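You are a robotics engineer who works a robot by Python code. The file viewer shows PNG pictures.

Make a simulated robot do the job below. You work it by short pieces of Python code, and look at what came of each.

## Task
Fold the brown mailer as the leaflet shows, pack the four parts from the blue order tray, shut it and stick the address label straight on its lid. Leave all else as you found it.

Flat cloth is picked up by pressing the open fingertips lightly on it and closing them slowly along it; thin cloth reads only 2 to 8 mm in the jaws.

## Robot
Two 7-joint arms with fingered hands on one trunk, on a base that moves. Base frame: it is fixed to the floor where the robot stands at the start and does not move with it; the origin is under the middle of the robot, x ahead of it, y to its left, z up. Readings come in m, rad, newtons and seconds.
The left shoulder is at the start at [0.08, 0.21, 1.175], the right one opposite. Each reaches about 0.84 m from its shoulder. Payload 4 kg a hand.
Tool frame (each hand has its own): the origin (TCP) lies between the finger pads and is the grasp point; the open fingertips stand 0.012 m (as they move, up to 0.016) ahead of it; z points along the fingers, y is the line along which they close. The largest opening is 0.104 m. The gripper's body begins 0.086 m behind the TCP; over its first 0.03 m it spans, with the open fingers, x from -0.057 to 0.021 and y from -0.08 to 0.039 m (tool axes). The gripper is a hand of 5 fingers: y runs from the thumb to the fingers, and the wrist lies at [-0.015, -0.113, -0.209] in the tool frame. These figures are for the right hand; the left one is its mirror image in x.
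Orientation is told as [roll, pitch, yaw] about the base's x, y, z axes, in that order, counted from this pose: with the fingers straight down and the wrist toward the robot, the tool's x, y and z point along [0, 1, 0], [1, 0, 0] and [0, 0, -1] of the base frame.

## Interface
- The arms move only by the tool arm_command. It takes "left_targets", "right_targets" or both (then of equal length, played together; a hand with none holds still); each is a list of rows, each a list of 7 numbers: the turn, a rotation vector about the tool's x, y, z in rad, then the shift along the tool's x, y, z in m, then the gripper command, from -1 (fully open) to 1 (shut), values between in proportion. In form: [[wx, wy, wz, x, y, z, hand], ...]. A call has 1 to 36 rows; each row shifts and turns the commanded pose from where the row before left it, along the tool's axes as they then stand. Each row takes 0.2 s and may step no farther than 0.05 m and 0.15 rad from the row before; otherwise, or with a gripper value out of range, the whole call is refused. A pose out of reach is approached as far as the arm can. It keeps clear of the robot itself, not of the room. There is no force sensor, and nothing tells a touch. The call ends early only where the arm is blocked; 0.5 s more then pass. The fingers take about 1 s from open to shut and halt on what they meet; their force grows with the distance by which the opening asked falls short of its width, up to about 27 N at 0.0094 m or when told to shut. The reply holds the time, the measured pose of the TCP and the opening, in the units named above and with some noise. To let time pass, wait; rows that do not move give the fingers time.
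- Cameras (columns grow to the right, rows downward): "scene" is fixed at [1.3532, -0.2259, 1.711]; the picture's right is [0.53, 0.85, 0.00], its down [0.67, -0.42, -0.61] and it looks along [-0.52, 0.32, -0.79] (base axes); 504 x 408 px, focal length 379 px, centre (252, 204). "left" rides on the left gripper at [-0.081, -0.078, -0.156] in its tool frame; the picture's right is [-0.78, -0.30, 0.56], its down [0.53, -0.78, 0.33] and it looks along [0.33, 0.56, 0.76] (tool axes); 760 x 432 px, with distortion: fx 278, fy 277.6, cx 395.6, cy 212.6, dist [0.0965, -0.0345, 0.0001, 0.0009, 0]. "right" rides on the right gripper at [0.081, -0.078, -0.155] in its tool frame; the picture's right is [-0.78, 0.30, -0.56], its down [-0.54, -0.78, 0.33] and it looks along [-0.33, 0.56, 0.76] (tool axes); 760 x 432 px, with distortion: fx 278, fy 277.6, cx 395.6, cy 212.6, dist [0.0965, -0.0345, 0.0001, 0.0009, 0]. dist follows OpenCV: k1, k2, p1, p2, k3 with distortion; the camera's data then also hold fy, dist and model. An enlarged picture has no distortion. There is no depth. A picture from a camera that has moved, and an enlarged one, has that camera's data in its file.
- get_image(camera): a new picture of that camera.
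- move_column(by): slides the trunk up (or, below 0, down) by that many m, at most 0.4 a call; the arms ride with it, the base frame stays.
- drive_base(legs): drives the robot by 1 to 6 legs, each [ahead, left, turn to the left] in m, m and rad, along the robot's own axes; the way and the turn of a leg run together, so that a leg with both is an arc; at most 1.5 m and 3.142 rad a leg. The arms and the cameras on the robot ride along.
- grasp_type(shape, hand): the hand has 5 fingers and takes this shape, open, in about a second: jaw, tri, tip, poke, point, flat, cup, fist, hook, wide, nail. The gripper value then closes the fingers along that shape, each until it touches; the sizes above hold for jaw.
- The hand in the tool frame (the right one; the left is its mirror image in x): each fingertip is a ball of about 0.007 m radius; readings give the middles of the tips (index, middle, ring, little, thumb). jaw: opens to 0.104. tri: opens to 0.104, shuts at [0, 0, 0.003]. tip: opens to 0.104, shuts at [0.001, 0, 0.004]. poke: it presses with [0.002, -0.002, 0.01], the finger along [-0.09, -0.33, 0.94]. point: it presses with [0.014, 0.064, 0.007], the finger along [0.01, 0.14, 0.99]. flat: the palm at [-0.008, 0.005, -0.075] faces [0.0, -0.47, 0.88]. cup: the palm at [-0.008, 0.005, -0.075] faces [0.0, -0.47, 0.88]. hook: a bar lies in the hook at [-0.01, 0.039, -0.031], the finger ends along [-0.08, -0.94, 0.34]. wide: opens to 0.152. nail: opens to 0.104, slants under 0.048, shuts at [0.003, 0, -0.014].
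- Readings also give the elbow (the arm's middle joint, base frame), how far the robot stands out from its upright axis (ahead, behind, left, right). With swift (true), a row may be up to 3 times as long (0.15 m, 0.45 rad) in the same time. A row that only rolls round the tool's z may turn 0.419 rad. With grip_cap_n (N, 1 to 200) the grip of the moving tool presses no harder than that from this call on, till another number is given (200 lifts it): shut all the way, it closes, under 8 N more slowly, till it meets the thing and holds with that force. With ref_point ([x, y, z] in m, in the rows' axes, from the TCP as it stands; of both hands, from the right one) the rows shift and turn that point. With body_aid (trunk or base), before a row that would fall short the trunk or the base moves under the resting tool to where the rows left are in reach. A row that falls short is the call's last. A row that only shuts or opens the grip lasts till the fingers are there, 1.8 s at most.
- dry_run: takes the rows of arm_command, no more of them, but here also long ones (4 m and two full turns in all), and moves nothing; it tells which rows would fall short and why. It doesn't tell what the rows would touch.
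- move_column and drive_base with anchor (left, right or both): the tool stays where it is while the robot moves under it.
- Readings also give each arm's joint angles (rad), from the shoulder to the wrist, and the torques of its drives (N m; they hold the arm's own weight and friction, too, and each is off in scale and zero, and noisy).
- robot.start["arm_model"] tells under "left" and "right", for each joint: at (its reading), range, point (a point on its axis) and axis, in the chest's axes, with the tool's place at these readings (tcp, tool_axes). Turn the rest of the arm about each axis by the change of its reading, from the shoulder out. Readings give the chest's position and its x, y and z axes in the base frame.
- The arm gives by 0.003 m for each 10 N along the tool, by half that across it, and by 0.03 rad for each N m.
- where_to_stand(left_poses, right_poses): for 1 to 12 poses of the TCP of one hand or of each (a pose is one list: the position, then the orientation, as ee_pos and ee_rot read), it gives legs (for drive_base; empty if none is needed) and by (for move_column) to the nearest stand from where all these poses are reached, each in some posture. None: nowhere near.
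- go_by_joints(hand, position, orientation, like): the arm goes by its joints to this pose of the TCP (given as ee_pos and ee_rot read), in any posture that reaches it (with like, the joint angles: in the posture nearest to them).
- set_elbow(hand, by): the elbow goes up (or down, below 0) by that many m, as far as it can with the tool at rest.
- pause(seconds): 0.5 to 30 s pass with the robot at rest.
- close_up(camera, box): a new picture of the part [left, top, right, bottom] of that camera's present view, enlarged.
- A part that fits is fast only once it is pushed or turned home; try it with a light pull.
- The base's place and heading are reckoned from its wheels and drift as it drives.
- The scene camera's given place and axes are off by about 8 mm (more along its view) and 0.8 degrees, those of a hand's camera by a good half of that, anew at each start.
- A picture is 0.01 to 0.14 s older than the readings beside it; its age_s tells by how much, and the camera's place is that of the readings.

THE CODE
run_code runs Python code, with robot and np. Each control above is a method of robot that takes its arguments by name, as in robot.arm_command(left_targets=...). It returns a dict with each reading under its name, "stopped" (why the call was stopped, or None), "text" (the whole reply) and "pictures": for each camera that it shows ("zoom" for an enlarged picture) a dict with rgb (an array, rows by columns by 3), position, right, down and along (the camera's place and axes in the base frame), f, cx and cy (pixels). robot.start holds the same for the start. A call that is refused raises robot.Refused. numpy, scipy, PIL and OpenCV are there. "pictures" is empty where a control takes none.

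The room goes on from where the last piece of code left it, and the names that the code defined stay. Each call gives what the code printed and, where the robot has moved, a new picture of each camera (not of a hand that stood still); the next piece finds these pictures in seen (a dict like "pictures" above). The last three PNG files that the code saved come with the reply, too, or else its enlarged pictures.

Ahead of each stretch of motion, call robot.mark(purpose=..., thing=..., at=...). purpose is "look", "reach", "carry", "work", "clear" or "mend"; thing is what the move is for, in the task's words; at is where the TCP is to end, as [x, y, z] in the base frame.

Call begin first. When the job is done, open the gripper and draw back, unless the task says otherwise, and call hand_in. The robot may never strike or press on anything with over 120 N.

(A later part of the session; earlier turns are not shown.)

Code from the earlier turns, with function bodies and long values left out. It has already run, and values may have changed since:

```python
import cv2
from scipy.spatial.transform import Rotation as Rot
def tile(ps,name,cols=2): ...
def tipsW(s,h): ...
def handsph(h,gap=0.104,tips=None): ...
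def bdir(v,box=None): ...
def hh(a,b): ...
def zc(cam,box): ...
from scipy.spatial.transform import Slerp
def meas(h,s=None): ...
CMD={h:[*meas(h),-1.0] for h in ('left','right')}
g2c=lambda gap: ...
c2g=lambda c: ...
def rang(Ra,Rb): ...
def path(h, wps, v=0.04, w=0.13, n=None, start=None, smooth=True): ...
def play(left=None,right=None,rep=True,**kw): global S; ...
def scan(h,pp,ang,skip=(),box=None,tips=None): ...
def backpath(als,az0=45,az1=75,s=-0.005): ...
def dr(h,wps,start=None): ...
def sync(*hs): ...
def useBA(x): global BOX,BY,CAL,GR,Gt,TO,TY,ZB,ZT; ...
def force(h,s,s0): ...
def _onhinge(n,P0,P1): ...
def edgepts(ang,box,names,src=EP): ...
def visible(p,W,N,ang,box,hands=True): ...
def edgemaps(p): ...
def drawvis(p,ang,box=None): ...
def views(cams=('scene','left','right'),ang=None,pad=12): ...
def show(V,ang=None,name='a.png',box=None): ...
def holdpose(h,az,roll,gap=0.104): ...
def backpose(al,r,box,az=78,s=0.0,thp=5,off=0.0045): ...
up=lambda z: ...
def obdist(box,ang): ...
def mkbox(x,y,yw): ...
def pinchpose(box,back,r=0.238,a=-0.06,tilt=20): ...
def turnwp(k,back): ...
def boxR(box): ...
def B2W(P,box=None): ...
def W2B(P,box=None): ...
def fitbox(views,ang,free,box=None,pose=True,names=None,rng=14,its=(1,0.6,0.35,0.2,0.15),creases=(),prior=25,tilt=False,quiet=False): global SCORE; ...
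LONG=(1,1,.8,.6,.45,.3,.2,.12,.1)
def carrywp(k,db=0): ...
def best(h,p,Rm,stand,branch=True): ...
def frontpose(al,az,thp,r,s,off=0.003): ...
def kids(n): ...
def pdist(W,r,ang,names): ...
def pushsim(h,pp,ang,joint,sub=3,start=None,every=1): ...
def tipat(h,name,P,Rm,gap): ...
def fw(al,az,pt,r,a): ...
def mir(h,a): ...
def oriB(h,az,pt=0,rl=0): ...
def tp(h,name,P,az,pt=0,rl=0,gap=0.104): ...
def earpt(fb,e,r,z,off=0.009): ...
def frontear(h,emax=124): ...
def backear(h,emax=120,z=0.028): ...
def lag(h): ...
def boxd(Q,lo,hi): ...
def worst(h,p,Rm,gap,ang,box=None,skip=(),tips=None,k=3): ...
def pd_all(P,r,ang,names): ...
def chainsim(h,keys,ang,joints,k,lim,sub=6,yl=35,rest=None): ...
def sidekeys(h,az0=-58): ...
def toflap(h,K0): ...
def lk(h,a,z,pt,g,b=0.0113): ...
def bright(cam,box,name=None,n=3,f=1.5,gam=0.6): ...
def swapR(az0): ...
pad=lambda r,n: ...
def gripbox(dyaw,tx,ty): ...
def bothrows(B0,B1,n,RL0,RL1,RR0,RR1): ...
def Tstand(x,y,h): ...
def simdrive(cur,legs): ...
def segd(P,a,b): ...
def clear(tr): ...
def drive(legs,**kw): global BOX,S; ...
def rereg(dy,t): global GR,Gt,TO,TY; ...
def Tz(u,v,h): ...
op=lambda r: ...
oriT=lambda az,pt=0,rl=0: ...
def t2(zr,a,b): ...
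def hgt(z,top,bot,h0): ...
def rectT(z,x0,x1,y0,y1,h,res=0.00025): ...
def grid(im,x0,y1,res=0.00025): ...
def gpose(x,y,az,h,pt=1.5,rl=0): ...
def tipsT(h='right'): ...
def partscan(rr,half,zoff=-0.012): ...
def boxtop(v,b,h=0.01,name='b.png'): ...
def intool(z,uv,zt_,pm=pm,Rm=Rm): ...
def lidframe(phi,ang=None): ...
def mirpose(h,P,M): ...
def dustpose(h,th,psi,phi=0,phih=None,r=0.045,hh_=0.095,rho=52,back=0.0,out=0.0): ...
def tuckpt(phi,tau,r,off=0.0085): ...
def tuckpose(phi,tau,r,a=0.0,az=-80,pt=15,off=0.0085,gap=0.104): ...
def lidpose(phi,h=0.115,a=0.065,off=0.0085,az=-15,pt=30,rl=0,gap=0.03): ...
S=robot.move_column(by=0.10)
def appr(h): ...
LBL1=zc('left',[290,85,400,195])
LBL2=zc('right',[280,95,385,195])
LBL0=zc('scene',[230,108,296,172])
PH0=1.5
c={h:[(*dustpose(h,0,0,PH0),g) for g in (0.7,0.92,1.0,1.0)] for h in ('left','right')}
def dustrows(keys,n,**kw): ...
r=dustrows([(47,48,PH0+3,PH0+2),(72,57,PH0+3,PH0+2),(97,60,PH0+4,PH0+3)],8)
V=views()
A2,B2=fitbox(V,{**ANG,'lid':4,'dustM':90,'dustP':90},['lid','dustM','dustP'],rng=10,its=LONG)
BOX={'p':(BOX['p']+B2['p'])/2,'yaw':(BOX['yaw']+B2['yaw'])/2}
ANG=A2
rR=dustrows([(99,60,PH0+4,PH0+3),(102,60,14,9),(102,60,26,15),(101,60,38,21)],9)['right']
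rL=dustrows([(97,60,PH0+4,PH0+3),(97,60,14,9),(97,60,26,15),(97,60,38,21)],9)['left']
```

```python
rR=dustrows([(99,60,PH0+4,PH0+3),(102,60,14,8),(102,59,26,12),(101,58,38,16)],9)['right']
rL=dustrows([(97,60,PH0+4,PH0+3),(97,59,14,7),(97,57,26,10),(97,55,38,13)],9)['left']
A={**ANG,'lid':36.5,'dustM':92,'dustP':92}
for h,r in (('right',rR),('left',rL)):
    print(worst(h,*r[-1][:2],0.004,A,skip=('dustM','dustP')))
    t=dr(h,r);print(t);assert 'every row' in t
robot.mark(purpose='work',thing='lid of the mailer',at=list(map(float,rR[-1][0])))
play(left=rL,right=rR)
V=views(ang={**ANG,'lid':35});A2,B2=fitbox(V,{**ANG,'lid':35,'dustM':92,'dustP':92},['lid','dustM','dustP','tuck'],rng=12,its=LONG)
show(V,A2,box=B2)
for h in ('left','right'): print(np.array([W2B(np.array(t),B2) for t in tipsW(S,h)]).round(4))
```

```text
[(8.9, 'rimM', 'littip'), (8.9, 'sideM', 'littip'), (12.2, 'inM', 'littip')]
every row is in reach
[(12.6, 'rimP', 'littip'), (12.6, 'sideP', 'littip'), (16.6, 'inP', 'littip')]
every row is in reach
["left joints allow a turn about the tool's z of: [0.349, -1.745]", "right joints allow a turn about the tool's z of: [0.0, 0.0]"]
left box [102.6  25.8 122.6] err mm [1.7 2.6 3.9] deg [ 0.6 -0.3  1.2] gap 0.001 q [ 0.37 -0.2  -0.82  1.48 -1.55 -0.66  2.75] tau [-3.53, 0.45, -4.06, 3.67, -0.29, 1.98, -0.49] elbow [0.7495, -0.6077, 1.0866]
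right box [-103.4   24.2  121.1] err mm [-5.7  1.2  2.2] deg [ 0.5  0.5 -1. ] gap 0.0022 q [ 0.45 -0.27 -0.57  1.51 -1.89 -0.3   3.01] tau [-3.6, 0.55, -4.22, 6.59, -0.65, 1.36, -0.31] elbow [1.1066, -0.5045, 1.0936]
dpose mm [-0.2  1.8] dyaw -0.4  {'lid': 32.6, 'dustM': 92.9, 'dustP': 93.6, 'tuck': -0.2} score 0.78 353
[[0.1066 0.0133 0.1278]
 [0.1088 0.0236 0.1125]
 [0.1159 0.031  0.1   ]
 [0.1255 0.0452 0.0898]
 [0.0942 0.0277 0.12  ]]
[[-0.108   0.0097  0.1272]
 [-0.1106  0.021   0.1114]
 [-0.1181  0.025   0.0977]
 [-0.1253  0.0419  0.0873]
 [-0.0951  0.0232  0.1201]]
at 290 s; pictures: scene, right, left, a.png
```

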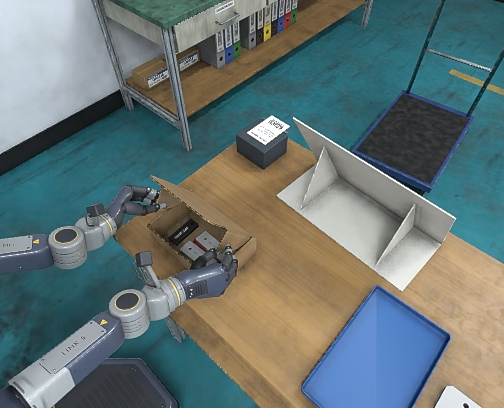

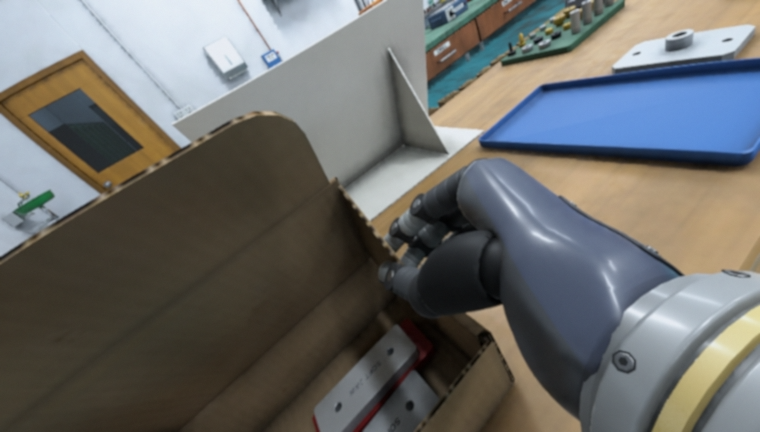

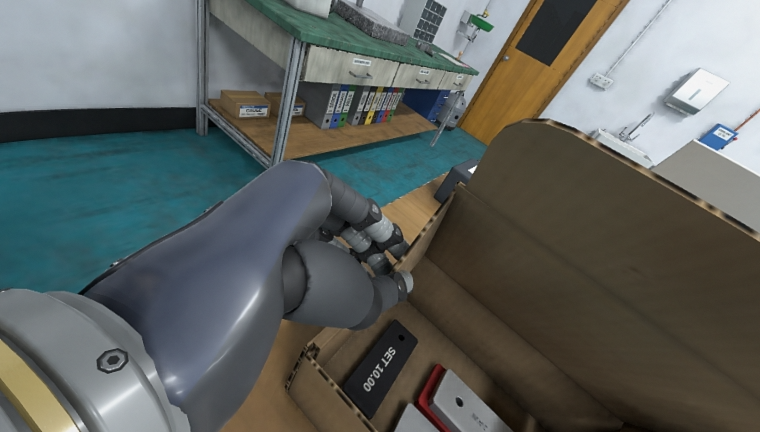

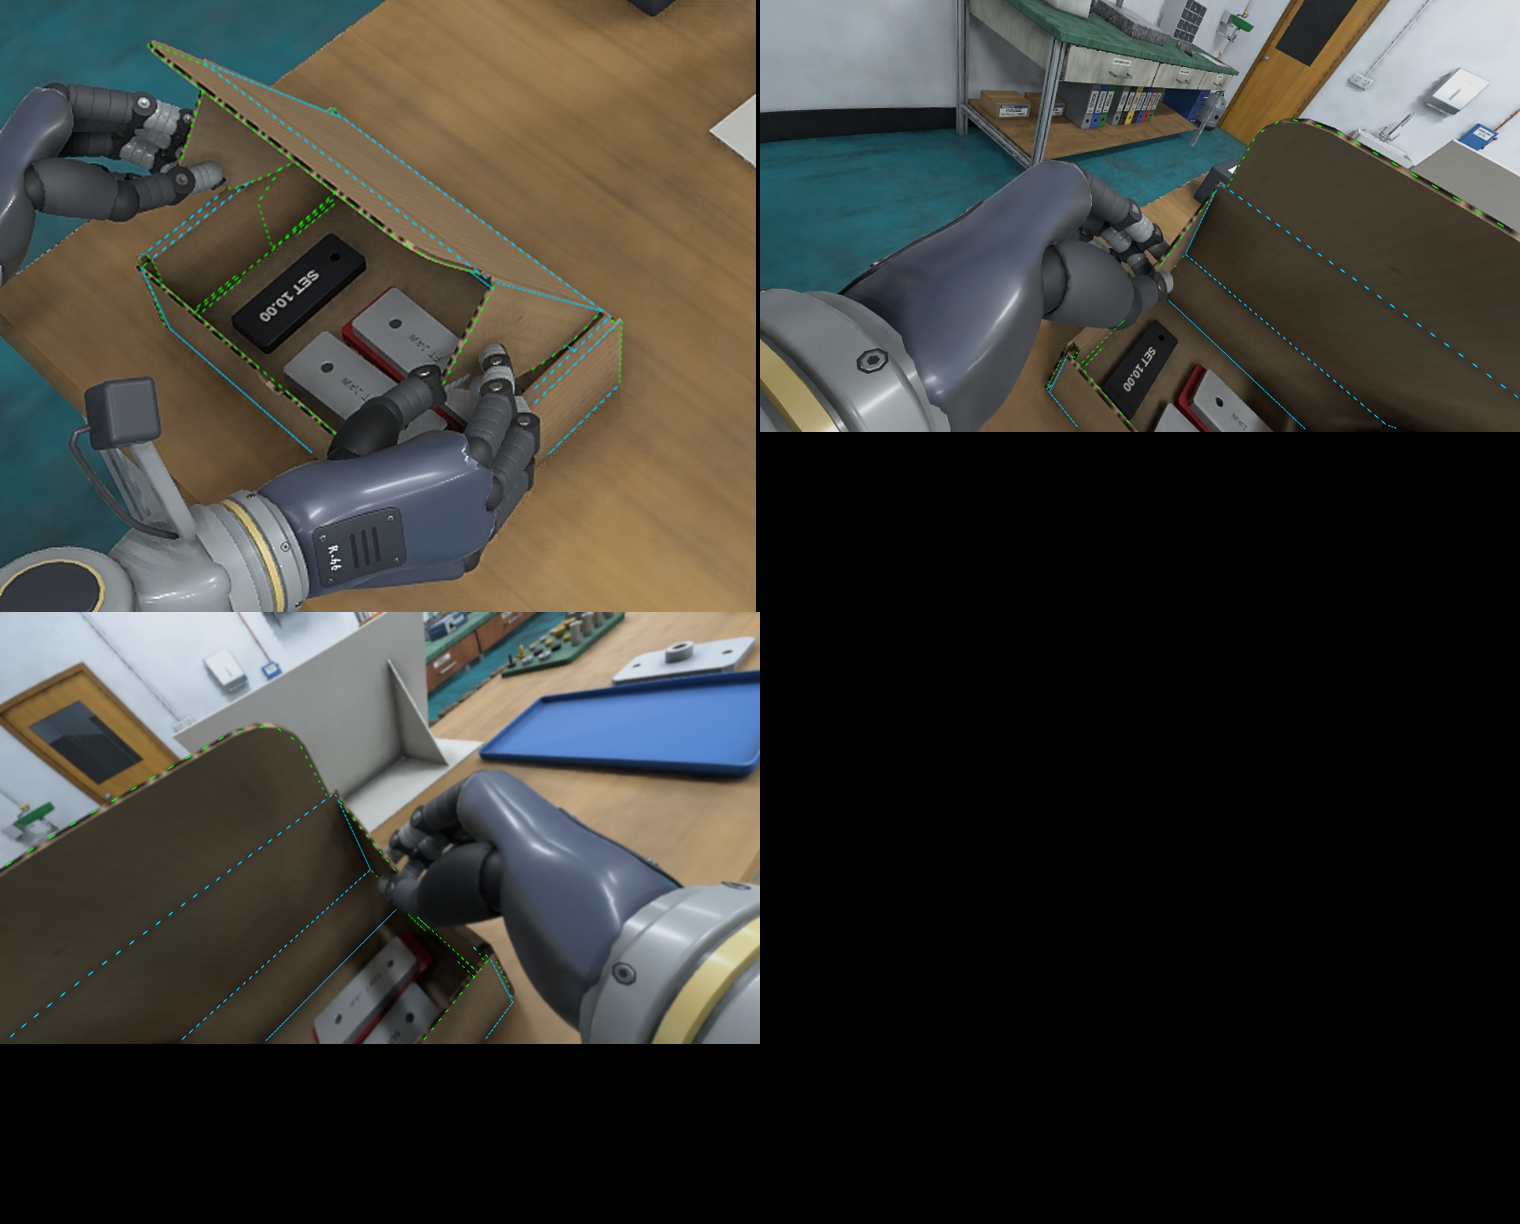

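```python
BOX={'p':(BOX['p']+B2['p'])/2,'yaw':(BOX['yaw']+B2['yaw'])/2};BY=np.degrees(BOX['yaw']);ANG=A2
PH=ANG['lid']+ANG['back']-90;print(PH)
p,R,g=CMD['right'];Lp=(*meas('left'),0.004)
def tk(*a,**k): return tuckpose(*a,**{**dict(a=-0.012,az=-82,pt=15),**k})
T0=tk(PH,0,0.05,off=0.022)
sl=Slerp([0,1],Rot.from_matrix([R,T0[1]]));print(np.degrees(rang(R,T0[1])))
way=[(p,R,g2c(0.026)),(p+bdir([-0.008,0.045,0.022]),sl(0.08).as_matrix(),g2c(0.034),0.02),(B2W([-0.135,0.125,0.22]),sl(0.5).as_matrix(),g2c(0.07)),(T0[0]+bdir([-0.04,0.012,0.04]),sl(0.92).as_matrix(),-1),(*T0,0.02)]
rr=path('right',way,v=0.04)
A={**ANG,'dustM':87}
scan('right',rr[3:],A);print([worst('right',*r[:2],c2g(r[2]),A,k=1)[0] for r in rr[:5]])
print(min(hh(Lp,(*r[:2],c2g(r[2]))) for r in rr))
TKs=[tk(PH,t,r) for t,r in ((0,0.051),(25,0.051),(50,0.05),(75,0.049),(100,0.047))]
r2=path('right',TKs,v=0.014,start=rr[-1])
print(min(hh(Lp,(*r[:2],c2g(r[2]))) for r in r2))
pushsim('right',r2,A,'tuck',every=2)
print(len(rr),len(r2),dr('right',rr+r2))
```

```text
34.07539519245253
80.92745317916389
right 13 [((11.7, 'tuck', 'idxtip'), 12), ((13.5, 'dustM', 'idxtip'), 0), ((22.3, 'tuck', 'idxtip'), 11)]
[(-6.1, 'dustM', 'idxtip'), (-2.5, 'dustM', 'idxtip'), (0.9, 'dustM', 'idxtip'), (13.5, 'dustM', 'idxtip'), (34.3, 'dustM', 'idxtip')]
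(np.float64(63.5), 'cam', 'th')
(np.float64(29.1), 'cam', 'cam')
0 ang 3 tuck idxtip d1 [   5 -343  -10] [(43.3, 'lid', 'midtip')]
2 ang 29 tuck idxtip d0 [   5 -343   -9] [(43.3, 'lid', 'midtip')]
4 ang 57 tuck midtip d0 [ -12 -339   -9] [(40.3, 'lid', 'ringtip')]
6 ang 86 tuck midtip d0 [ -12 -340   -9] [(37.7, 'lid', 'ring')]
7 ang 102 tuck midtip d1 [ -12 -338  -10] [(31.4, 'lid', 'ring')]
16 8 every row is in reach
at 290 s; pictures: scene
```

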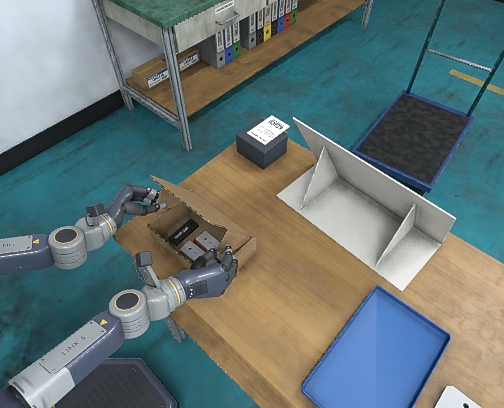

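```python
way=[(p+bdir([-0.006,0,0]),R,g2c(0.026),0.004),(p+bdir([-0.014,0.045,0.022]),sl(0.08).as_matrix(),g2c(0.034),0.02)]+way[2:]
rr=path('right',way,v=0.04)
robot.mark(purpose='reach',thing='tuck flap of the lid',at=list(map(float,T0[0])))
play(right=rr,grip_cap_n=200)
V=views();A2,B2=fitbox(V,{**ANG,'dustM':87},['lid','dustM','dustP','tuck'],rng=12,its=LONG)
show(V,A2,box=B2)
for h in ('left','right'): print(np.array([W2B(np.array(t),B2) for t in tipsW(S,h)]).round(4))
```

```text
["right joints allow a turn about the tool's z of: [3.491, -1.571]"]
left box [101.5  23.  119.2] err mm [0.6 0.4 0.5] deg [ 0.2 -0.1  0.3] gap 0.0021 q [ 0.37 -0.2  -0.82  1.47 -1.54 -0.64  2.74] tau [-1.56, 1.32, -2.28, 5.59, -0.58, 0.98, -0.27] elbow [0.7449, -0.6065, 1.091]
right box [-10.8  75.7 233.1] err mm [-1.6 -1.9  0.3] deg [-0.3  0.1 -0.1] gap 0.094 q [-1.74  0.32  1.41  2.06 -0.34 -1.18 -0.02] tau [-0.66, 4.33, -2.05, 6.19, 0.05, 1.06, -0.07] elbow [1.0385, -0.4671, 1.097]
dpose mm [-10.1   4.6] dyaw -3.69  {'lid': 34.4, 'dustM': 86.9, 'dustP': 87.3, 'tuck': -4.4} score 0.65 413
[[0.1123 0.0168 0.1238]
 [0.1165 0.0247 0.1091]
 [0.1232 0.0325 0.0967]
 [0.1323 0.0472 0.0866]
 [0.1011 0.0278 0.1182]]
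[[ 0.0118  0.0147  0.2453]
 [-0.004   0.0121  0.2455]
 [-0.0206  0.0083  0.2482]
 [-0.0375  0.0141  0.2652]
 [-0.0167  0.1271  0.2163]]
at 297 s; pictures: scene, right, left, a.png
```

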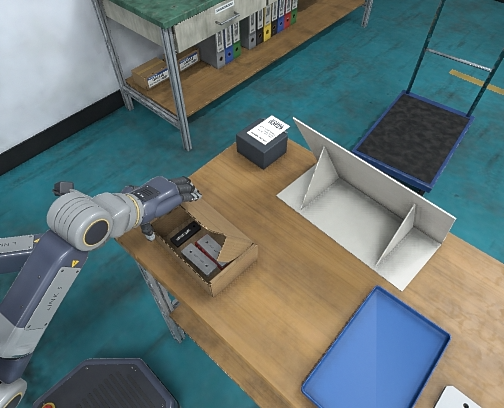

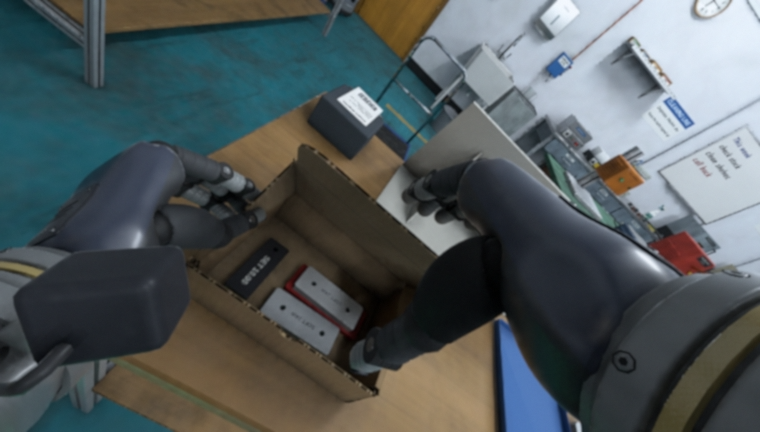

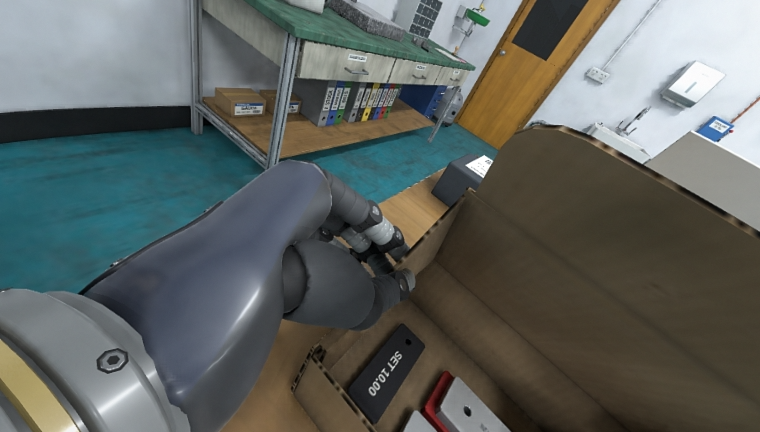

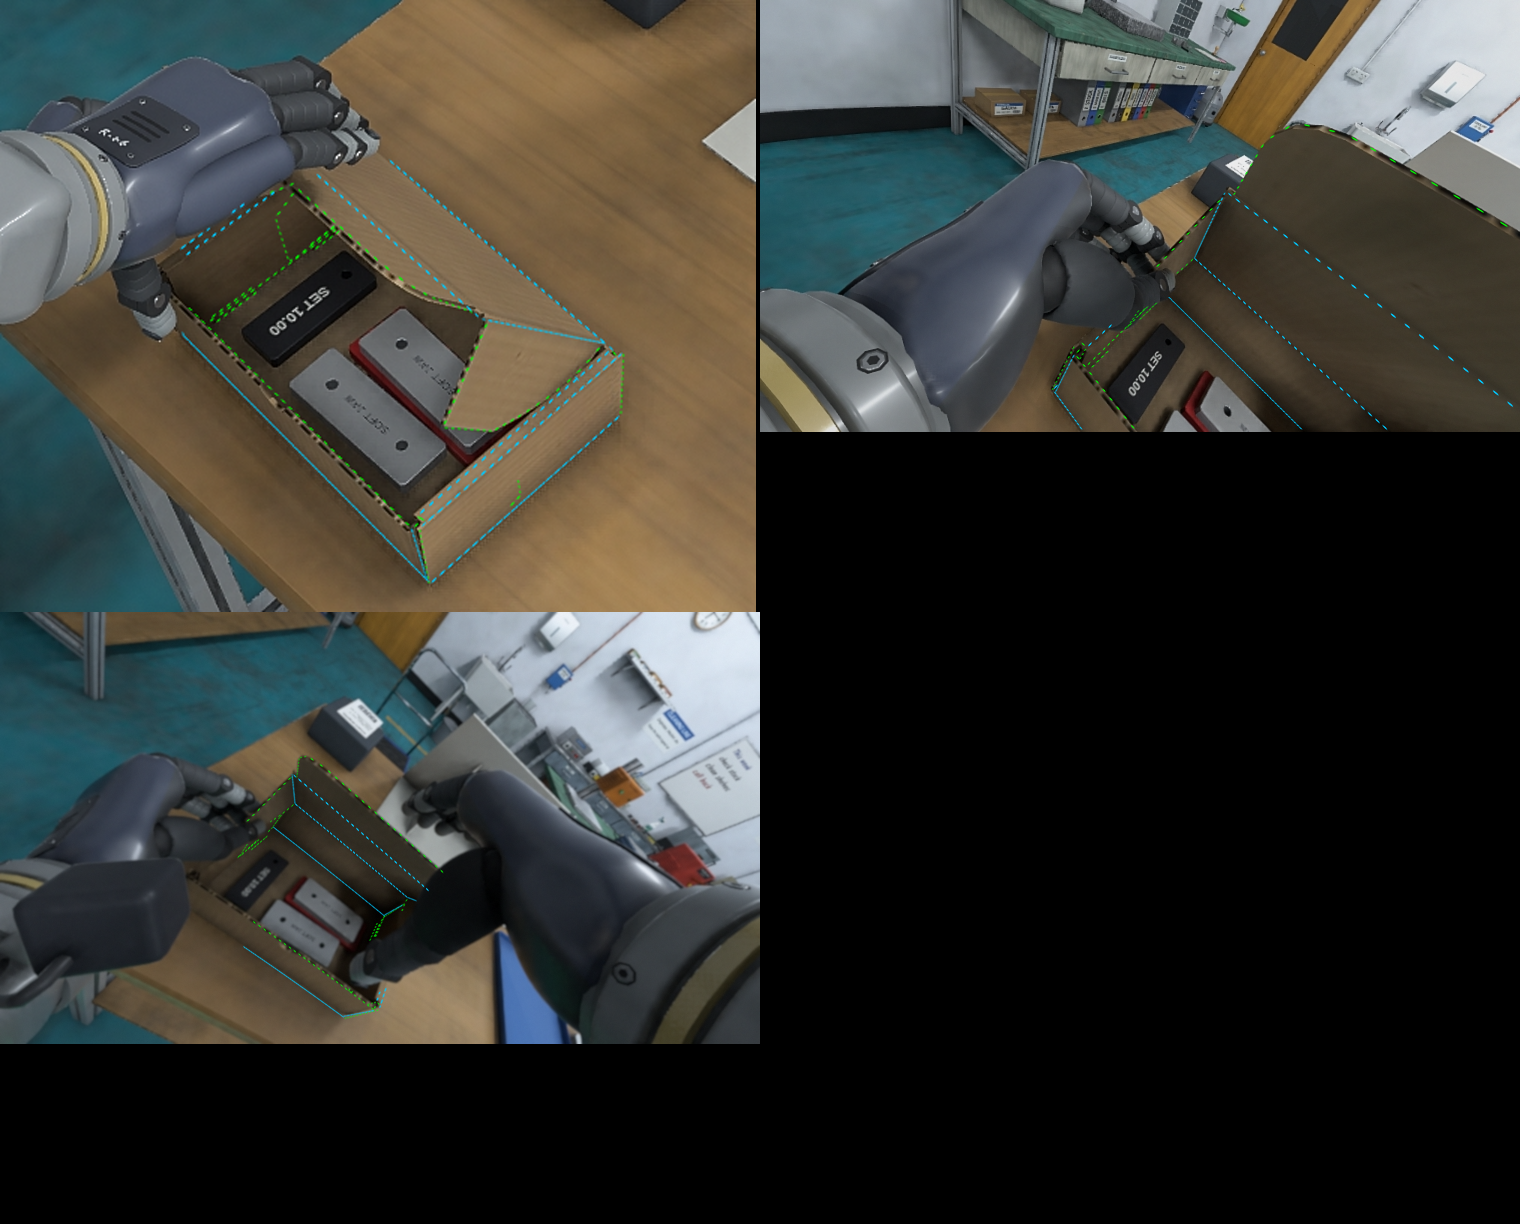

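```python
BOX=B2;BY=np.degrees(BOX['yaw']);ANG={**A2,'tuck':0}
PH=ANG['lid']+ANG['back']-90-0.5;print(PH)
Lp=(*meas('left'),0.004)
def tk(*a,**k): return tuckpose(*a,**{**dict(a=-0.005,az=-80,pt=15),**k})
TKs=[tk(PH,t,r) for t,r in ((0,0.052),(25,0.051),(55,0.049))]
r2=path('right',TKs,v=0.014)
r3=path('right',[tk(PH,t,r) for t,r in ((78,0.047),(100,0.046))],v=0.012,start=r2[-1])
print(min(hh(Lp,(*r[:2],c2g(r[2]))) for r in r2+r3))
t=dr('right',r2+r3);print(t);assert 'every row' in t
robot.mark(purpose='work',thing='tuck flap of the lid',at=list(map(float,r3[-1][0])))
play(right=r2)
V=views();A2,B2=fitbox(V,{**ANG,'tuck':50},['lid','dustM','dustP','tuck'],rng=14,its=LONG)
show(V,A2,box=B2)
for h in ('left','right'): print(np.array([W2B(np.array(t),B2) for t in tipsW(S,h)]).round(4))
```

```text
35.39400068409927
(np.float64(28.1), 'wrist', 'cam')
every row is in reach
["right joints allow a turn about the tool's z of: [3.491, -0.873]"]
left box [108.4  26.2 117.5] err mm [-1.2  1.1 -1.2] deg [-0.1 -0.1  0.2] gap 0.0016 q [ 0.37 -0.19 -0.83  1.47 -1.54 -0.65  2.74] tau [-1.26, 3.77, -2.07, 9.68, -1.5, 0.63, 0.05] elbow [0.746, -0.6086, 1.0877]
right box [ -7.1 118.4 190.3] err mm [-2.8 -1.2  5. ] deg [0.6 0.6 0. ] gap 0.0947 q [-1.77 -0.31  0.94  2.1  -0.38 -1.23  0.8 ] tau [-0.91, -0.45, -0.16, 4.26, 0.22, -0.26, -0.15] elbow [1.2046, -0.3646, 1.0975]
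dpose mm [-1.9  0.3] dyaw -1.05  {'lid': 36.4, 'dustM': 86.1, 'dustP': 85.4, 'tuck': 41.1} score 0.65 319
[[0.1116 0.02   0.1225]
 [0.1162 0.0272 0.1074]
 [0.1228 0.0352 0.095 ]
 [0.1317 0.0501 0.085 ]
 [0.1001 0.0308 0.1142]]
[[ 0.0091  0.0632  0.2049]
 [-0.0071  0.0579  0.203 ]
 [-0.0233  0.0558  0.2064]
 [-0.0402  0.062   0.2232]
 [-0.0182  0.174   0.1725]]
at 302 s; pictures: scene, right, a.png
```

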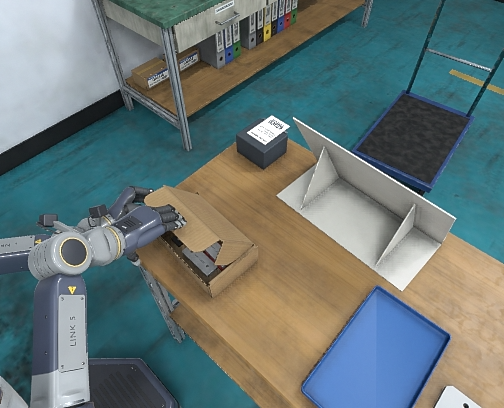

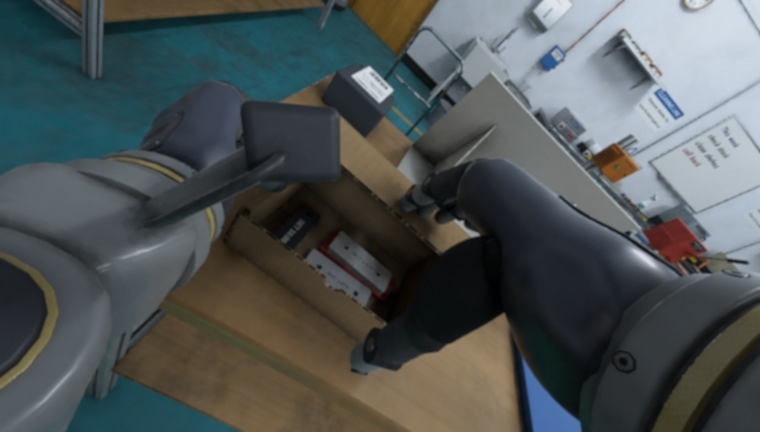

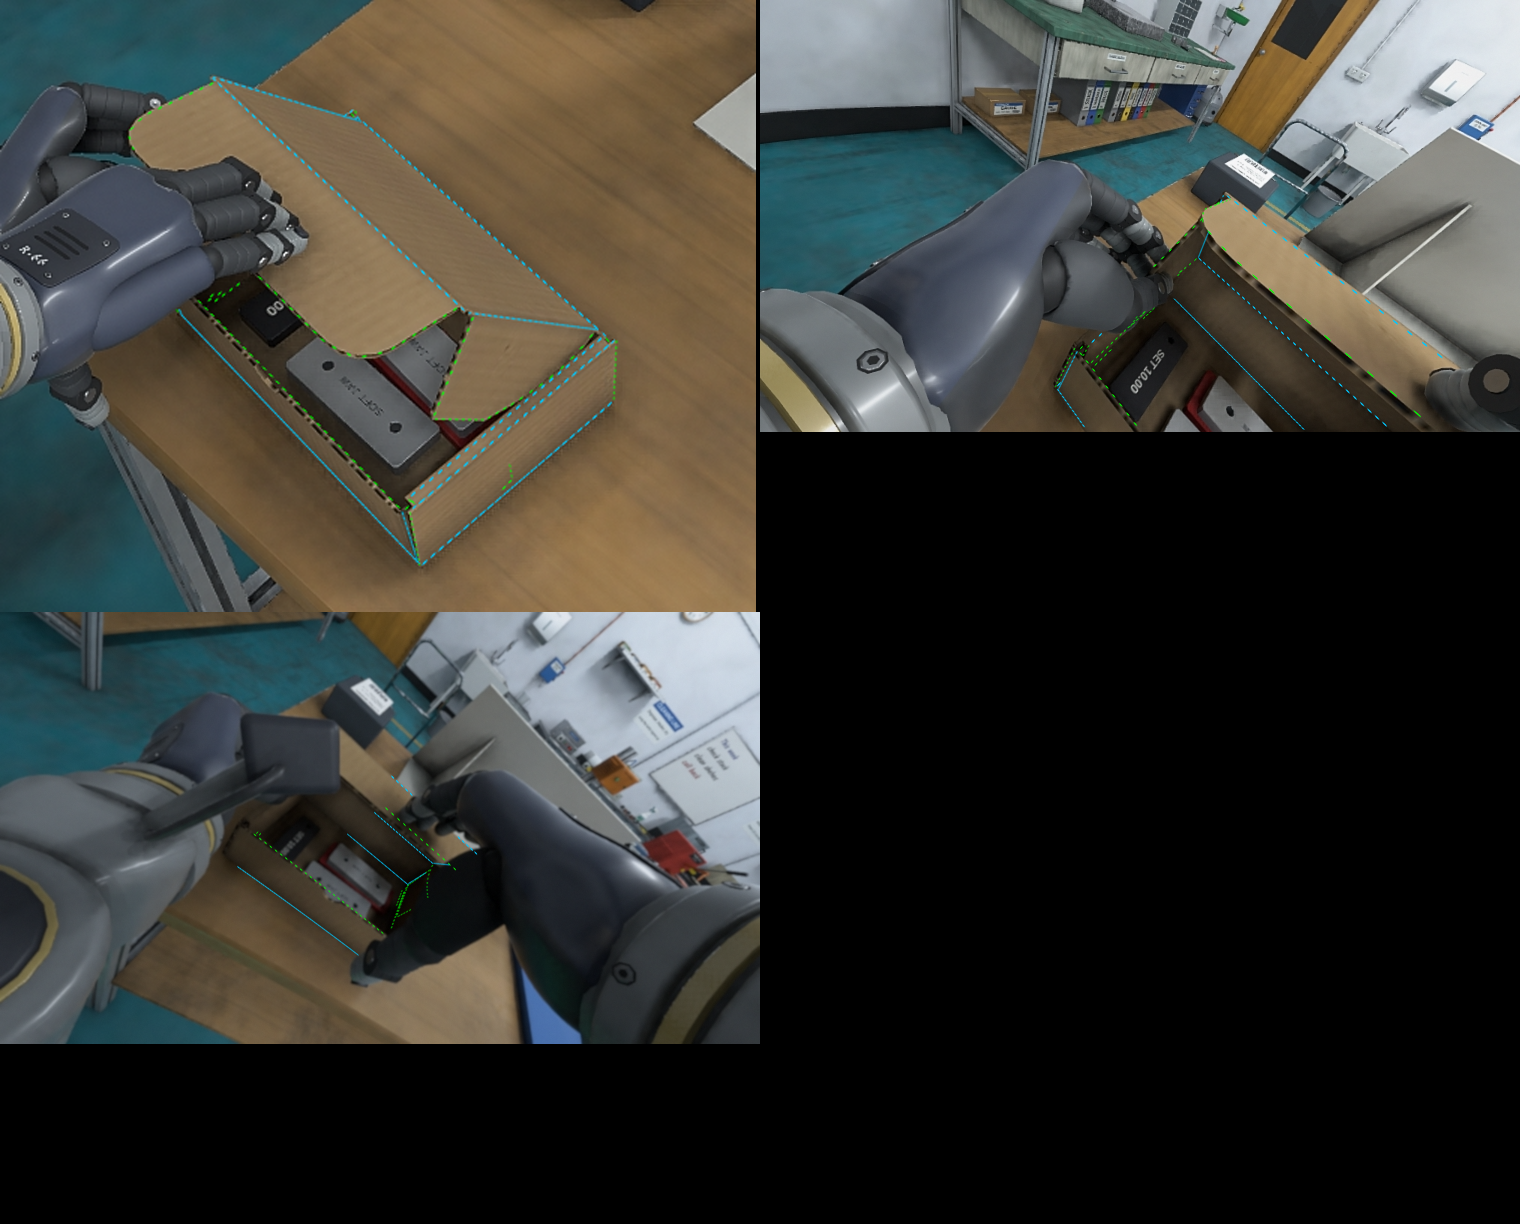

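```python
BOX=B2;BY=np.degrees(BOX['yaw']);ANG=A2
PH=ANG['lid']+ANG['back']-90;print(PH)
Lp=(*meas('left'),0.004)
def tk(*a,**k): return tuckpose(*a,**{**dict(a=-0.008,az=-80,pt=15),**k})
r3=path('right',[tk(PH+0.5,t,r) for t,r in ((65,0.047),(85,0.046),(103,0.046))],v=0.01)
print(len(r3),min(hh(Lp,(*r[:2],c2g(r[2]))) for r in r3))
print(worst('left',*Lp,{**ANG,'tuck':100},skip=('dustP',),tips=S['left_fingertips']))
t=dr('right',r3);print(t);assert 'every row' in t
play(right=r3)
V=views();A2,B2=fitbox(V,{**ANG,'tuck':92},['lid','dustM','dustP','tuck'],rng=14,its=LONG)
show(V,A2,box=B2)
for h in ('left','right'): print(np.array([W2B(np.array(t),B2) for t in tipsW(S,h)]).round(4))
```

```text
37.895536307753815
5 (np.float64(20.5), 'wrist', 'cam')
[(6.2, 'tuck', 'th'), (12.6, 'rimP', 'littip'), (12.6, 'sideP', 'littip')]
every row is in reach
["right joints allow a turn about the tool's z of: [3.491, -1.047]"]
left box [109.5  25.3 118.7] err mm [-1.5 -1.6 -0. ] deg [ 0.1 -0.2  0.3] gap 0.003 q [ 0.37 -0.19 -0.83  1.47 -1.54 -0.65  2.74] tau [-1.0, 2.7, -1.39, 8.26, -1.0, 0.46, -0.04] elbow [0.7444, -0.6091, 1.0864]
right box [ -9.  111.7 144.9] err mm [-1.7 -0.3  2.9] deg [0.2 0.2 0.2] gap 0.0974 q [-1.56 -0.3   0.74  1.97 -0.45 -1.08  0.85] tau [-0.32, 0.72, 0.99, 5.59, -0.63, 0.18, 0.03] elbow [1.211, -0.385, 1.1007]
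dpose mm [-0.6 -0. ] dyaw -0.18  {'lid': 35.3, 'dustM': 86.8, 'dustP': 83.3, 'tuck': 99.0} score 0.73 342
[[0.1119 0.0178 0.1237]
 [0.1165 0.025  0.1086]
 [0.1231 0.033  0.0962]
 [0.1318 0.0479 0.0862]
 [0.1006 0.0284 0.1184]]
[[ 0.0074  0.0567  0.1578]
 [-0.0102  0.0556  0.1539]
 [-0.0253  0.0495  0.1606]
 [-0.0421  0.0558  0.1775]
 [-0.019   0.168   0.1276]]
at 307 s; pictures: scene, right, a.png
```

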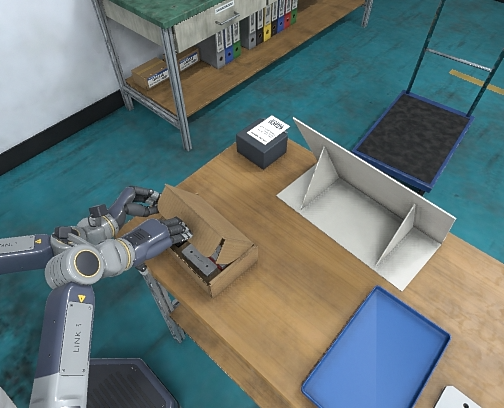

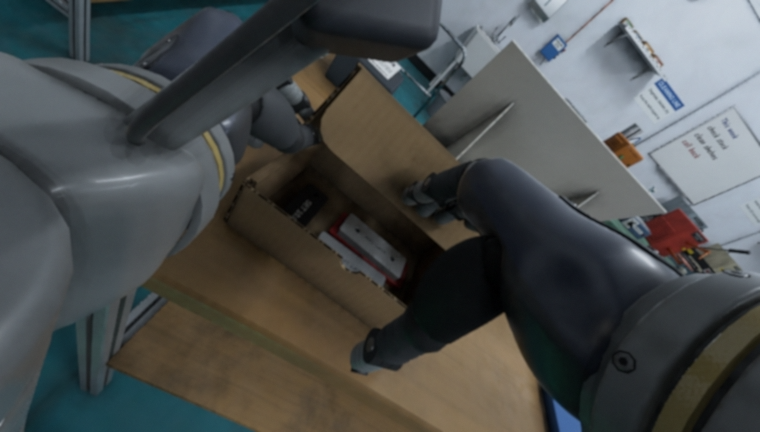

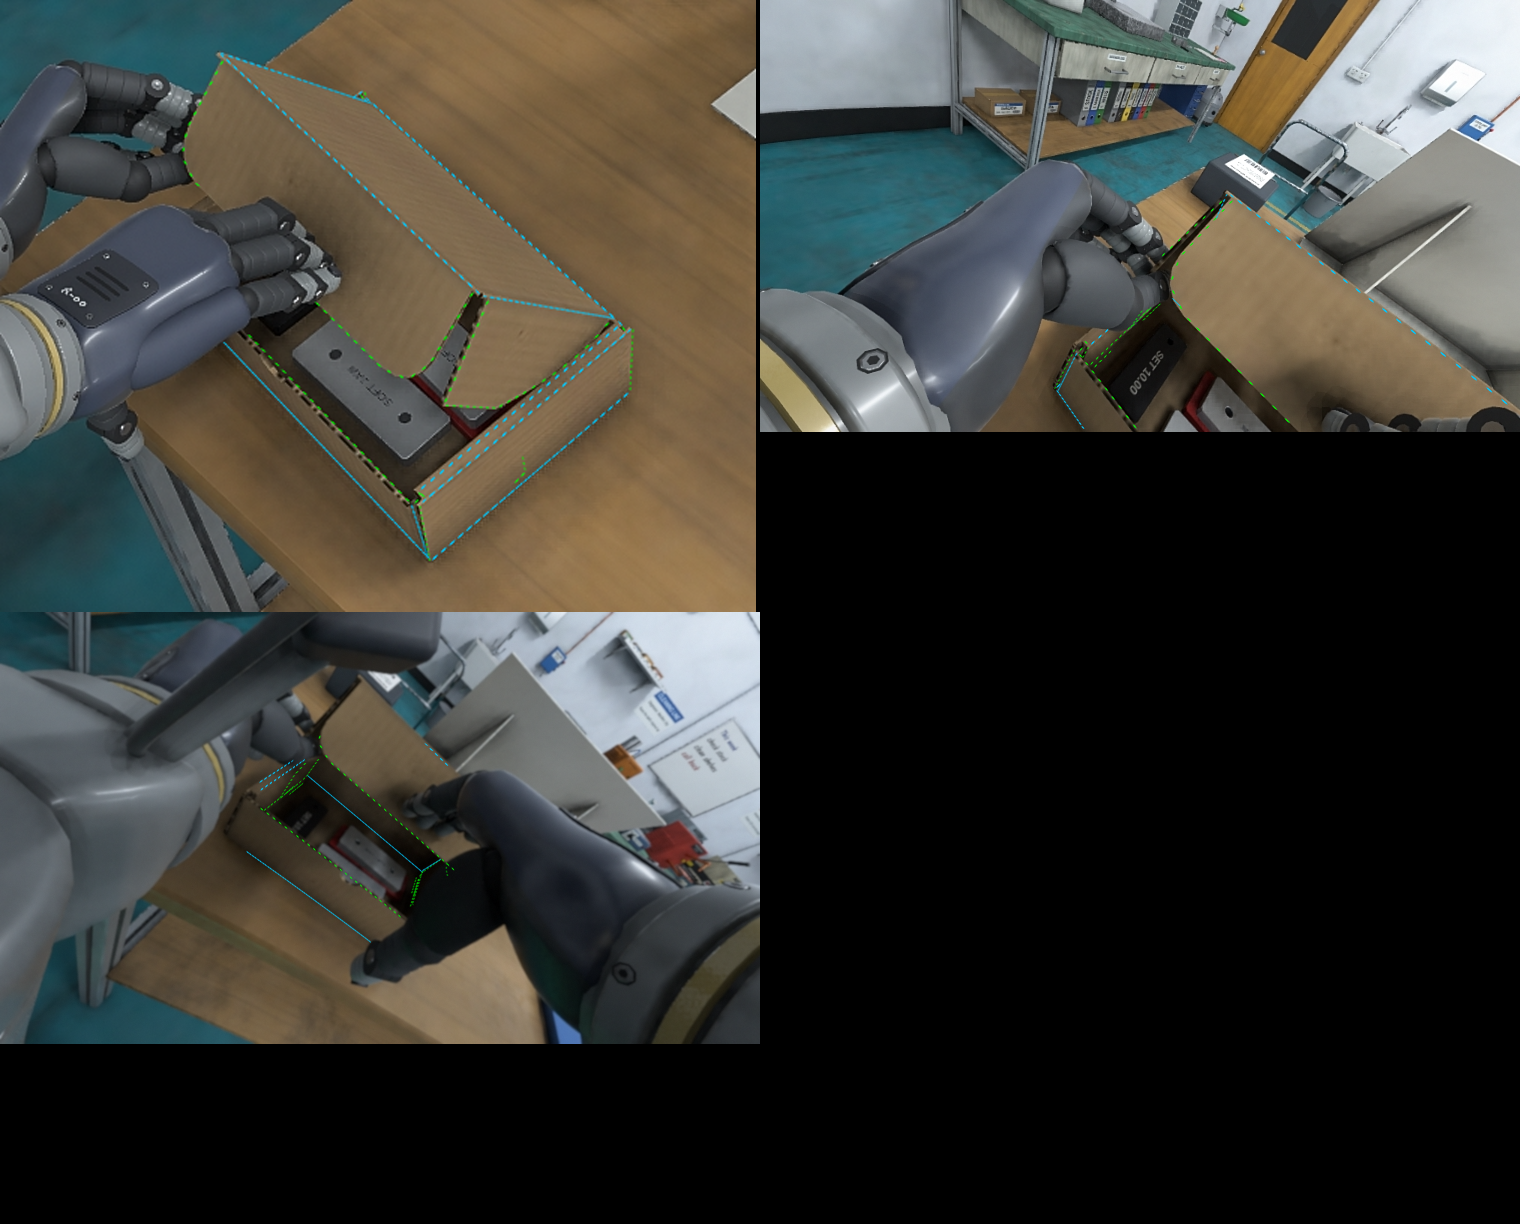

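```python
BOX=B2;BY=np.degrees(BOX['yaw']);ANG={**A2,'dustP':86}
PH=ANG['lid']+ANG['back']-90;print(PH)
def lidtouch(phi,h=0.118,a=0.06,off=0.0,az=-85,pt=5,rl=-22,gap=0.104):
    o,n,u=lidframe(phi);p,R,g=tp('left','midtip',o+u*h-n*0.008+[-a,0,0],az,pt,rl,gap)
    Sx,r,N=handsph('left',gap);m=np.array([not k.startswith(('th','palm','fl','wr','cam')) for k in N]);P=W2B(Sx[m]@R.T+p);ok=((P-o)@u<0.148)&(np.abs(P[:,0])<0.108)
    d=(-(P-o)@n-r[m]-0.001)[ok].min()
    return (p+bdir(n)*(d-off),R,g)
p,R,g=CMD['left'];Rp_=(*meas('right'),0.098)
L0=lidtouch(PH,off=0.008);print(W2B(L0[0]),W2B(L0[0]+L0[1]@[0.015,-0.113,-0.209]),np.degrees(rang(R,L0[1])))
sl=Slerp([0,1],Rot.from_matrix([R,L0[1]]));SL=lambda t:sl(t).as_matrix()
way=[(p,R,g2c(0.02),0.01),(p+bdir([0.006,0.018,-0.001]),R,g2c(0.022),0.012),(B2W([0.165,0.05,0.135]),SL(0.2),g2c(0.04),0.03),(B2W([0.165,0.042,0.20]),SL(0.8),-1),(L0[0]+bdir([0.02,-0.004,0.016]),SL(1),-1,0.03),(*L0,0.015)]
rl=path('left',way,v=0.035)
print([worst('left',*r[:2],c2g(r[2]),ANG,k=1)[0] for r in rl])
print([hh((*r[:2],c2g(r[2])),Rp_)[0] for r in rl])
def tk(*a,**k): return tuckpose(*a,**{**dict(a=-0.008,az=-80,pt=15),**k})
for f in (40,50,60,68,80,90):
    L=lidtouch(f);Rr=tk(min(f,68),108,0.046);A={**ANG,'lid':f-1.5,'tuck':104}
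    print(f,worst('left',*L[:2],0.104,A,k=3),worst('right',*Rr[:2],0.104,A,k=2),hh((*L[:2],0.104),(*Rr[:2],0.104)))
print(dr('left',rl+[lidtouch(f) for f in (50,60,70,80,90)]));print(dr('right',[tk(f,108,0.046) for f in (45,55,68)]))
```

```text
36.78962114795368
[0.0554 0.0411 0.1717] [0.0067 0.1766 0.3612] 98.52053377842981
[(2.2, 'dustP', 'th'), (3.5, 'dustP', 'thtip'), (7.4, 'dustP', 'thtip'), (15.2, 'dustP', 'thtip'), (30.4, 'dustP', 'thtip'), (33.1, 'dustP', 'thtip'), (37.0, 'dustP', 'thtip'), (43.1, 'dustP', 'thtip'), (50.8, 'dustP', 'thtip'), (56.4, 'tuck', 'thtip'), (62.9, 'tuck', 'thtip'), (64.1, 'lid', 'idxtip'), (62.7, 'lid', 'idx'), (49.3, 'lid', 'idx'), (28.0, 'dustP', 'idxtip'), (22.5, 'lid', 'idxtip'), (15.5, 'lid', 'idxtip'), (7.7, 'lid', 'idxtip')]
[np.float64(23.7), np.float64(26.5), np.float64(21.6), np.float64(29.6), np.float64(39.9), np.float64(36.0), np.float64(32.8), np.float64(32.3), np.float64(34.8), np.float64(39.7), np.float64(45.8), np.float64(51.7), np.float64(56.1), np.float64(47.1), np.float64(21.3), np.float64(7.3), np.float64(4.4), np.float64(-0.2)]
40 [(-0.4, 'lid', 'idxtip'), (7.3, 'tuck', 'idx'), (29.1, 'dustP', 'ringtip')] [(-3.1, 'tuck', 'midtip'), (25.2, 'lid', 'ring')] (np.float64(-11.2), 'wrist', 'wrist')
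50 [(-0.4, 'lid', 'idxtip'), (11.7, 'tuck', 'idx'), (29.9, 'dustP', 'ringtip')] [(-3.8, 'tuck', 'ringtip'), (21.3, 'lid', 'ring')] (np.float64(-9.6), 'wrist', 'wrist')
60 [(-0.5, 'lid', 'idxtip'), (15.2, 'tuck', 'idx'), (30.5, 'dustP', 'ringtip')] [(-4.5, 'tuck', 'ringtip'), (15.7, 'lid', 'mid')] (np.float64(-8.7), 'wrist', 'wrist')
68 [(-0.6, 'lid', 'idxtip'), (17.5, 'tuck', 'idx'), (30.8, 'dustP', 'ringtip')] [(-5.1, 'tuck', 'ringtip'), (2.0, 'front', 'idxtip')] (np.float64(-8.4), 'wrist', 'wrist')
80 [(-0.6, 'lid', 'idxtip'), (18.9, 'tuck', 'idx'), (31.0, 'dustP', 'ringtip')] [(-6.7, 'tuck', 'ringtip'), (-5.4, 'lid', 'mid')] (np.float64(-27.4), 'wrist', 'wrist')
90 [(-0.6, 'lid', 'idxtip'), (19.1, 'tuck', 'idxtip'), (24.0, 'front', 'idx')] [(0.7, 'lid', 'midtip'), (0.7, 'tuck', 'midtip')] (np.float64(-38.9), 'wrist', 'wrist')
left hand would fall short: row 20, 21, 22, 23 (row 20: the arm would meet the other arm; short by 0.013 m and 0.0 rad; the last pose is in reach with the trunk moved by 0.05 m; with body_aid the robot looks for a place from which the rows are in reach)
every row is in reach
at 309 s; pictures: scene
```

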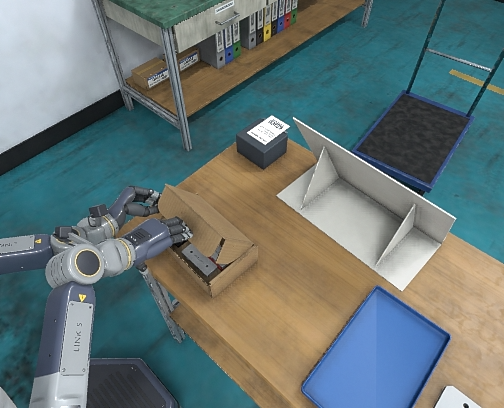

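```python
def lt(phi,**k): return lidtouch(phi,**{**dict(rl=24,az=-88,a=0.055),**k})
L0=lt(PH,off=0.006);print(W2B(L0[0]),W2B(L0[0]+L0[1]@[0.015,-0.113,-0.209]),np.degrees(rang(R,L0[1])))
sl=Slerp([0,1],Rot.from_matrix([R,L0[1]]))
way=[(p,R,g2c(0.02),0.01),(p+bdir([0.006,0.018,-0.001]),R,g2c(0.022),0.012),(B2W([0.16,0.048,0.135]),SL(0.25),g2c(0.045),0.03),(B2W([0.145,0.036,0.195]),SL(0.85),-1),(L0[0]+bdir([0.02,-0.006,0.014]),SL(1),-1,0.03),(*L0,0.015)]
rl=path('left',way,v=0.035)
print([worst('left',*r[:2],c2g(r[2]),ANG,k=1)[0] for r in rl])
print([float(hh((*r[:2],c2g(r[2])),Rp_)[0]) for r in rl])
for f in (40,50,60,68,80,90):
    L=lt(f);Rr=tk(min(f,68),108,0.046);A={**ANG,'lid':f-1.5,'tuck':104}
    print(f,worst('left',*L[:2],0.104,A,k=3),hh((*L[:2],0.104),(*Rr[:2],0.104)))
print(dr('left',rl+[lt(f) for f in (50,60,70,80,90)]))
```

```text
[0.0466 0.0454 0.1768] [0.1454 0.1728 0.3519] 67.53782323979526
[(2.1, 'dustP', 'th'), (3.4, 'dustP', 'thtip'), (7.4, 'dustP', 'thtip'), (14.2, 'dustP', 'thtip'), (26.5, 'dustP', 'thtip'), (30.6, 'dustP', 'thtip'), (38.4, 'dustP', 'thtip'), (43.0, 'tuck', 'thtip'), (49.2, 'tuck', 'thtip'), (51.2, 'dustP', 'idxtip'), (44.6, 'dustP', 'idxtip'), (27.7, 'dustP', 'midtip'), (20.0, 'lid', 'ringtip'), (13.9, 'lid', 'ringtip'), (5.7, 'lid', 'ringtip')]
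[23.7, 26.3, 22.6, 38.1, 55.2, 62.8, 72.8, 84.8, 97.0, 107.3, 108.2, 79.4, 50.6, 38.7, 33.0]
40 [(-0.4, 'lid', 'ringtip'), (3.7, 'tuck', 'lit'), (4.8, 'dustP', 'lit')] (np.float64(33.9), 'th', 'idx')
50 [(-0.4, 'lid', 'ringtip'), (8.7, 'dustP', 'lit'), (8.7, 'tuck', 'lit')] (np.float64(32.7), 'th', 'idx')
60 [(-0.5, 'lid', 'ringtip'), (11.6, 'dustP', 'lit'), (13.5, 'tuck', 'lit')] (np.float64(32.2), 'th', 'idx')
68 [(-0.6, 'lid', 'ringtip'), (12.5, 'dustP', 'littip'), (17.1, 'tuck', 'lit')] (np.float64(32.4), 'th', 'idx')
80 [(-0.6, 'lid', 'ringtip'), (13.3, 'dustP', 'littip'), (21.1, 'tuck', 'lit')] (np.float64(38.6), 'idxtip', 'idx')
90 [(-0.6, 'lid', 'ringtip'), (13.7, 'dustP', 'littip'), (16.1, 'inP', 'littip')] (np.float64(27.9), 'wrist', 'cam')
every row is in reach
at 311 s; pictures: scene
```

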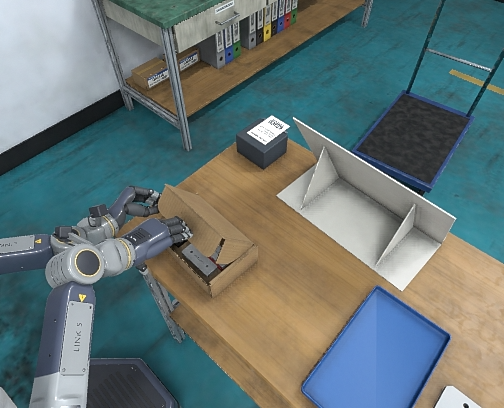

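```python
robot.mark(purpose='reach',thing='lid of the mailer',at=list(map(float,L0[0])))
play(left=rl[:10],grip_cap_n=200)
V=views();A2,B2=fitbox(V,ANG,['lid','dustM','dustP','tuck'],rng=12,its=LONG)
show(V,A2,box=B2)
```

```text
["left joints allow a turn about the tool's z of: [3.665, -3.84]"]
left box [147.   38.5 194.6] err mm [-0.8  0.9  0.9] deg [ 0.  -0.3 -0.1] gap 0.0964 q [-0.49  0.    0.46  1.91  0.33 -1.02  0.31] tau [-0.63, 5.64, -0.78, 6.0, 0.41, 1.41, -0.01] elbow [0.7164, -0.5614, 1.0801]
right box [-10.  111.5 143.4] err mm [-3.  -0.5  1.4] deg [ 0.1 -0.   0.1] gap 0.0969 q [-1.56 -0.29  0.75  1.96 -0.44 -1.08  0.84] tau [-0.71, 0.76, 0.96, 6.44, -0.7, 0.53, -0.02] elbow [1.2037, -0.3859, 1.0947]
dpose mm [ 0.6 -0.4] dyaw 0.22  {'lid': 35.4, 'dustM': 86.6, 'dustP': 89.0, 'tuck': 100.7} score 0.7 462
at 317 s; pictures: scene, left, a.png
```

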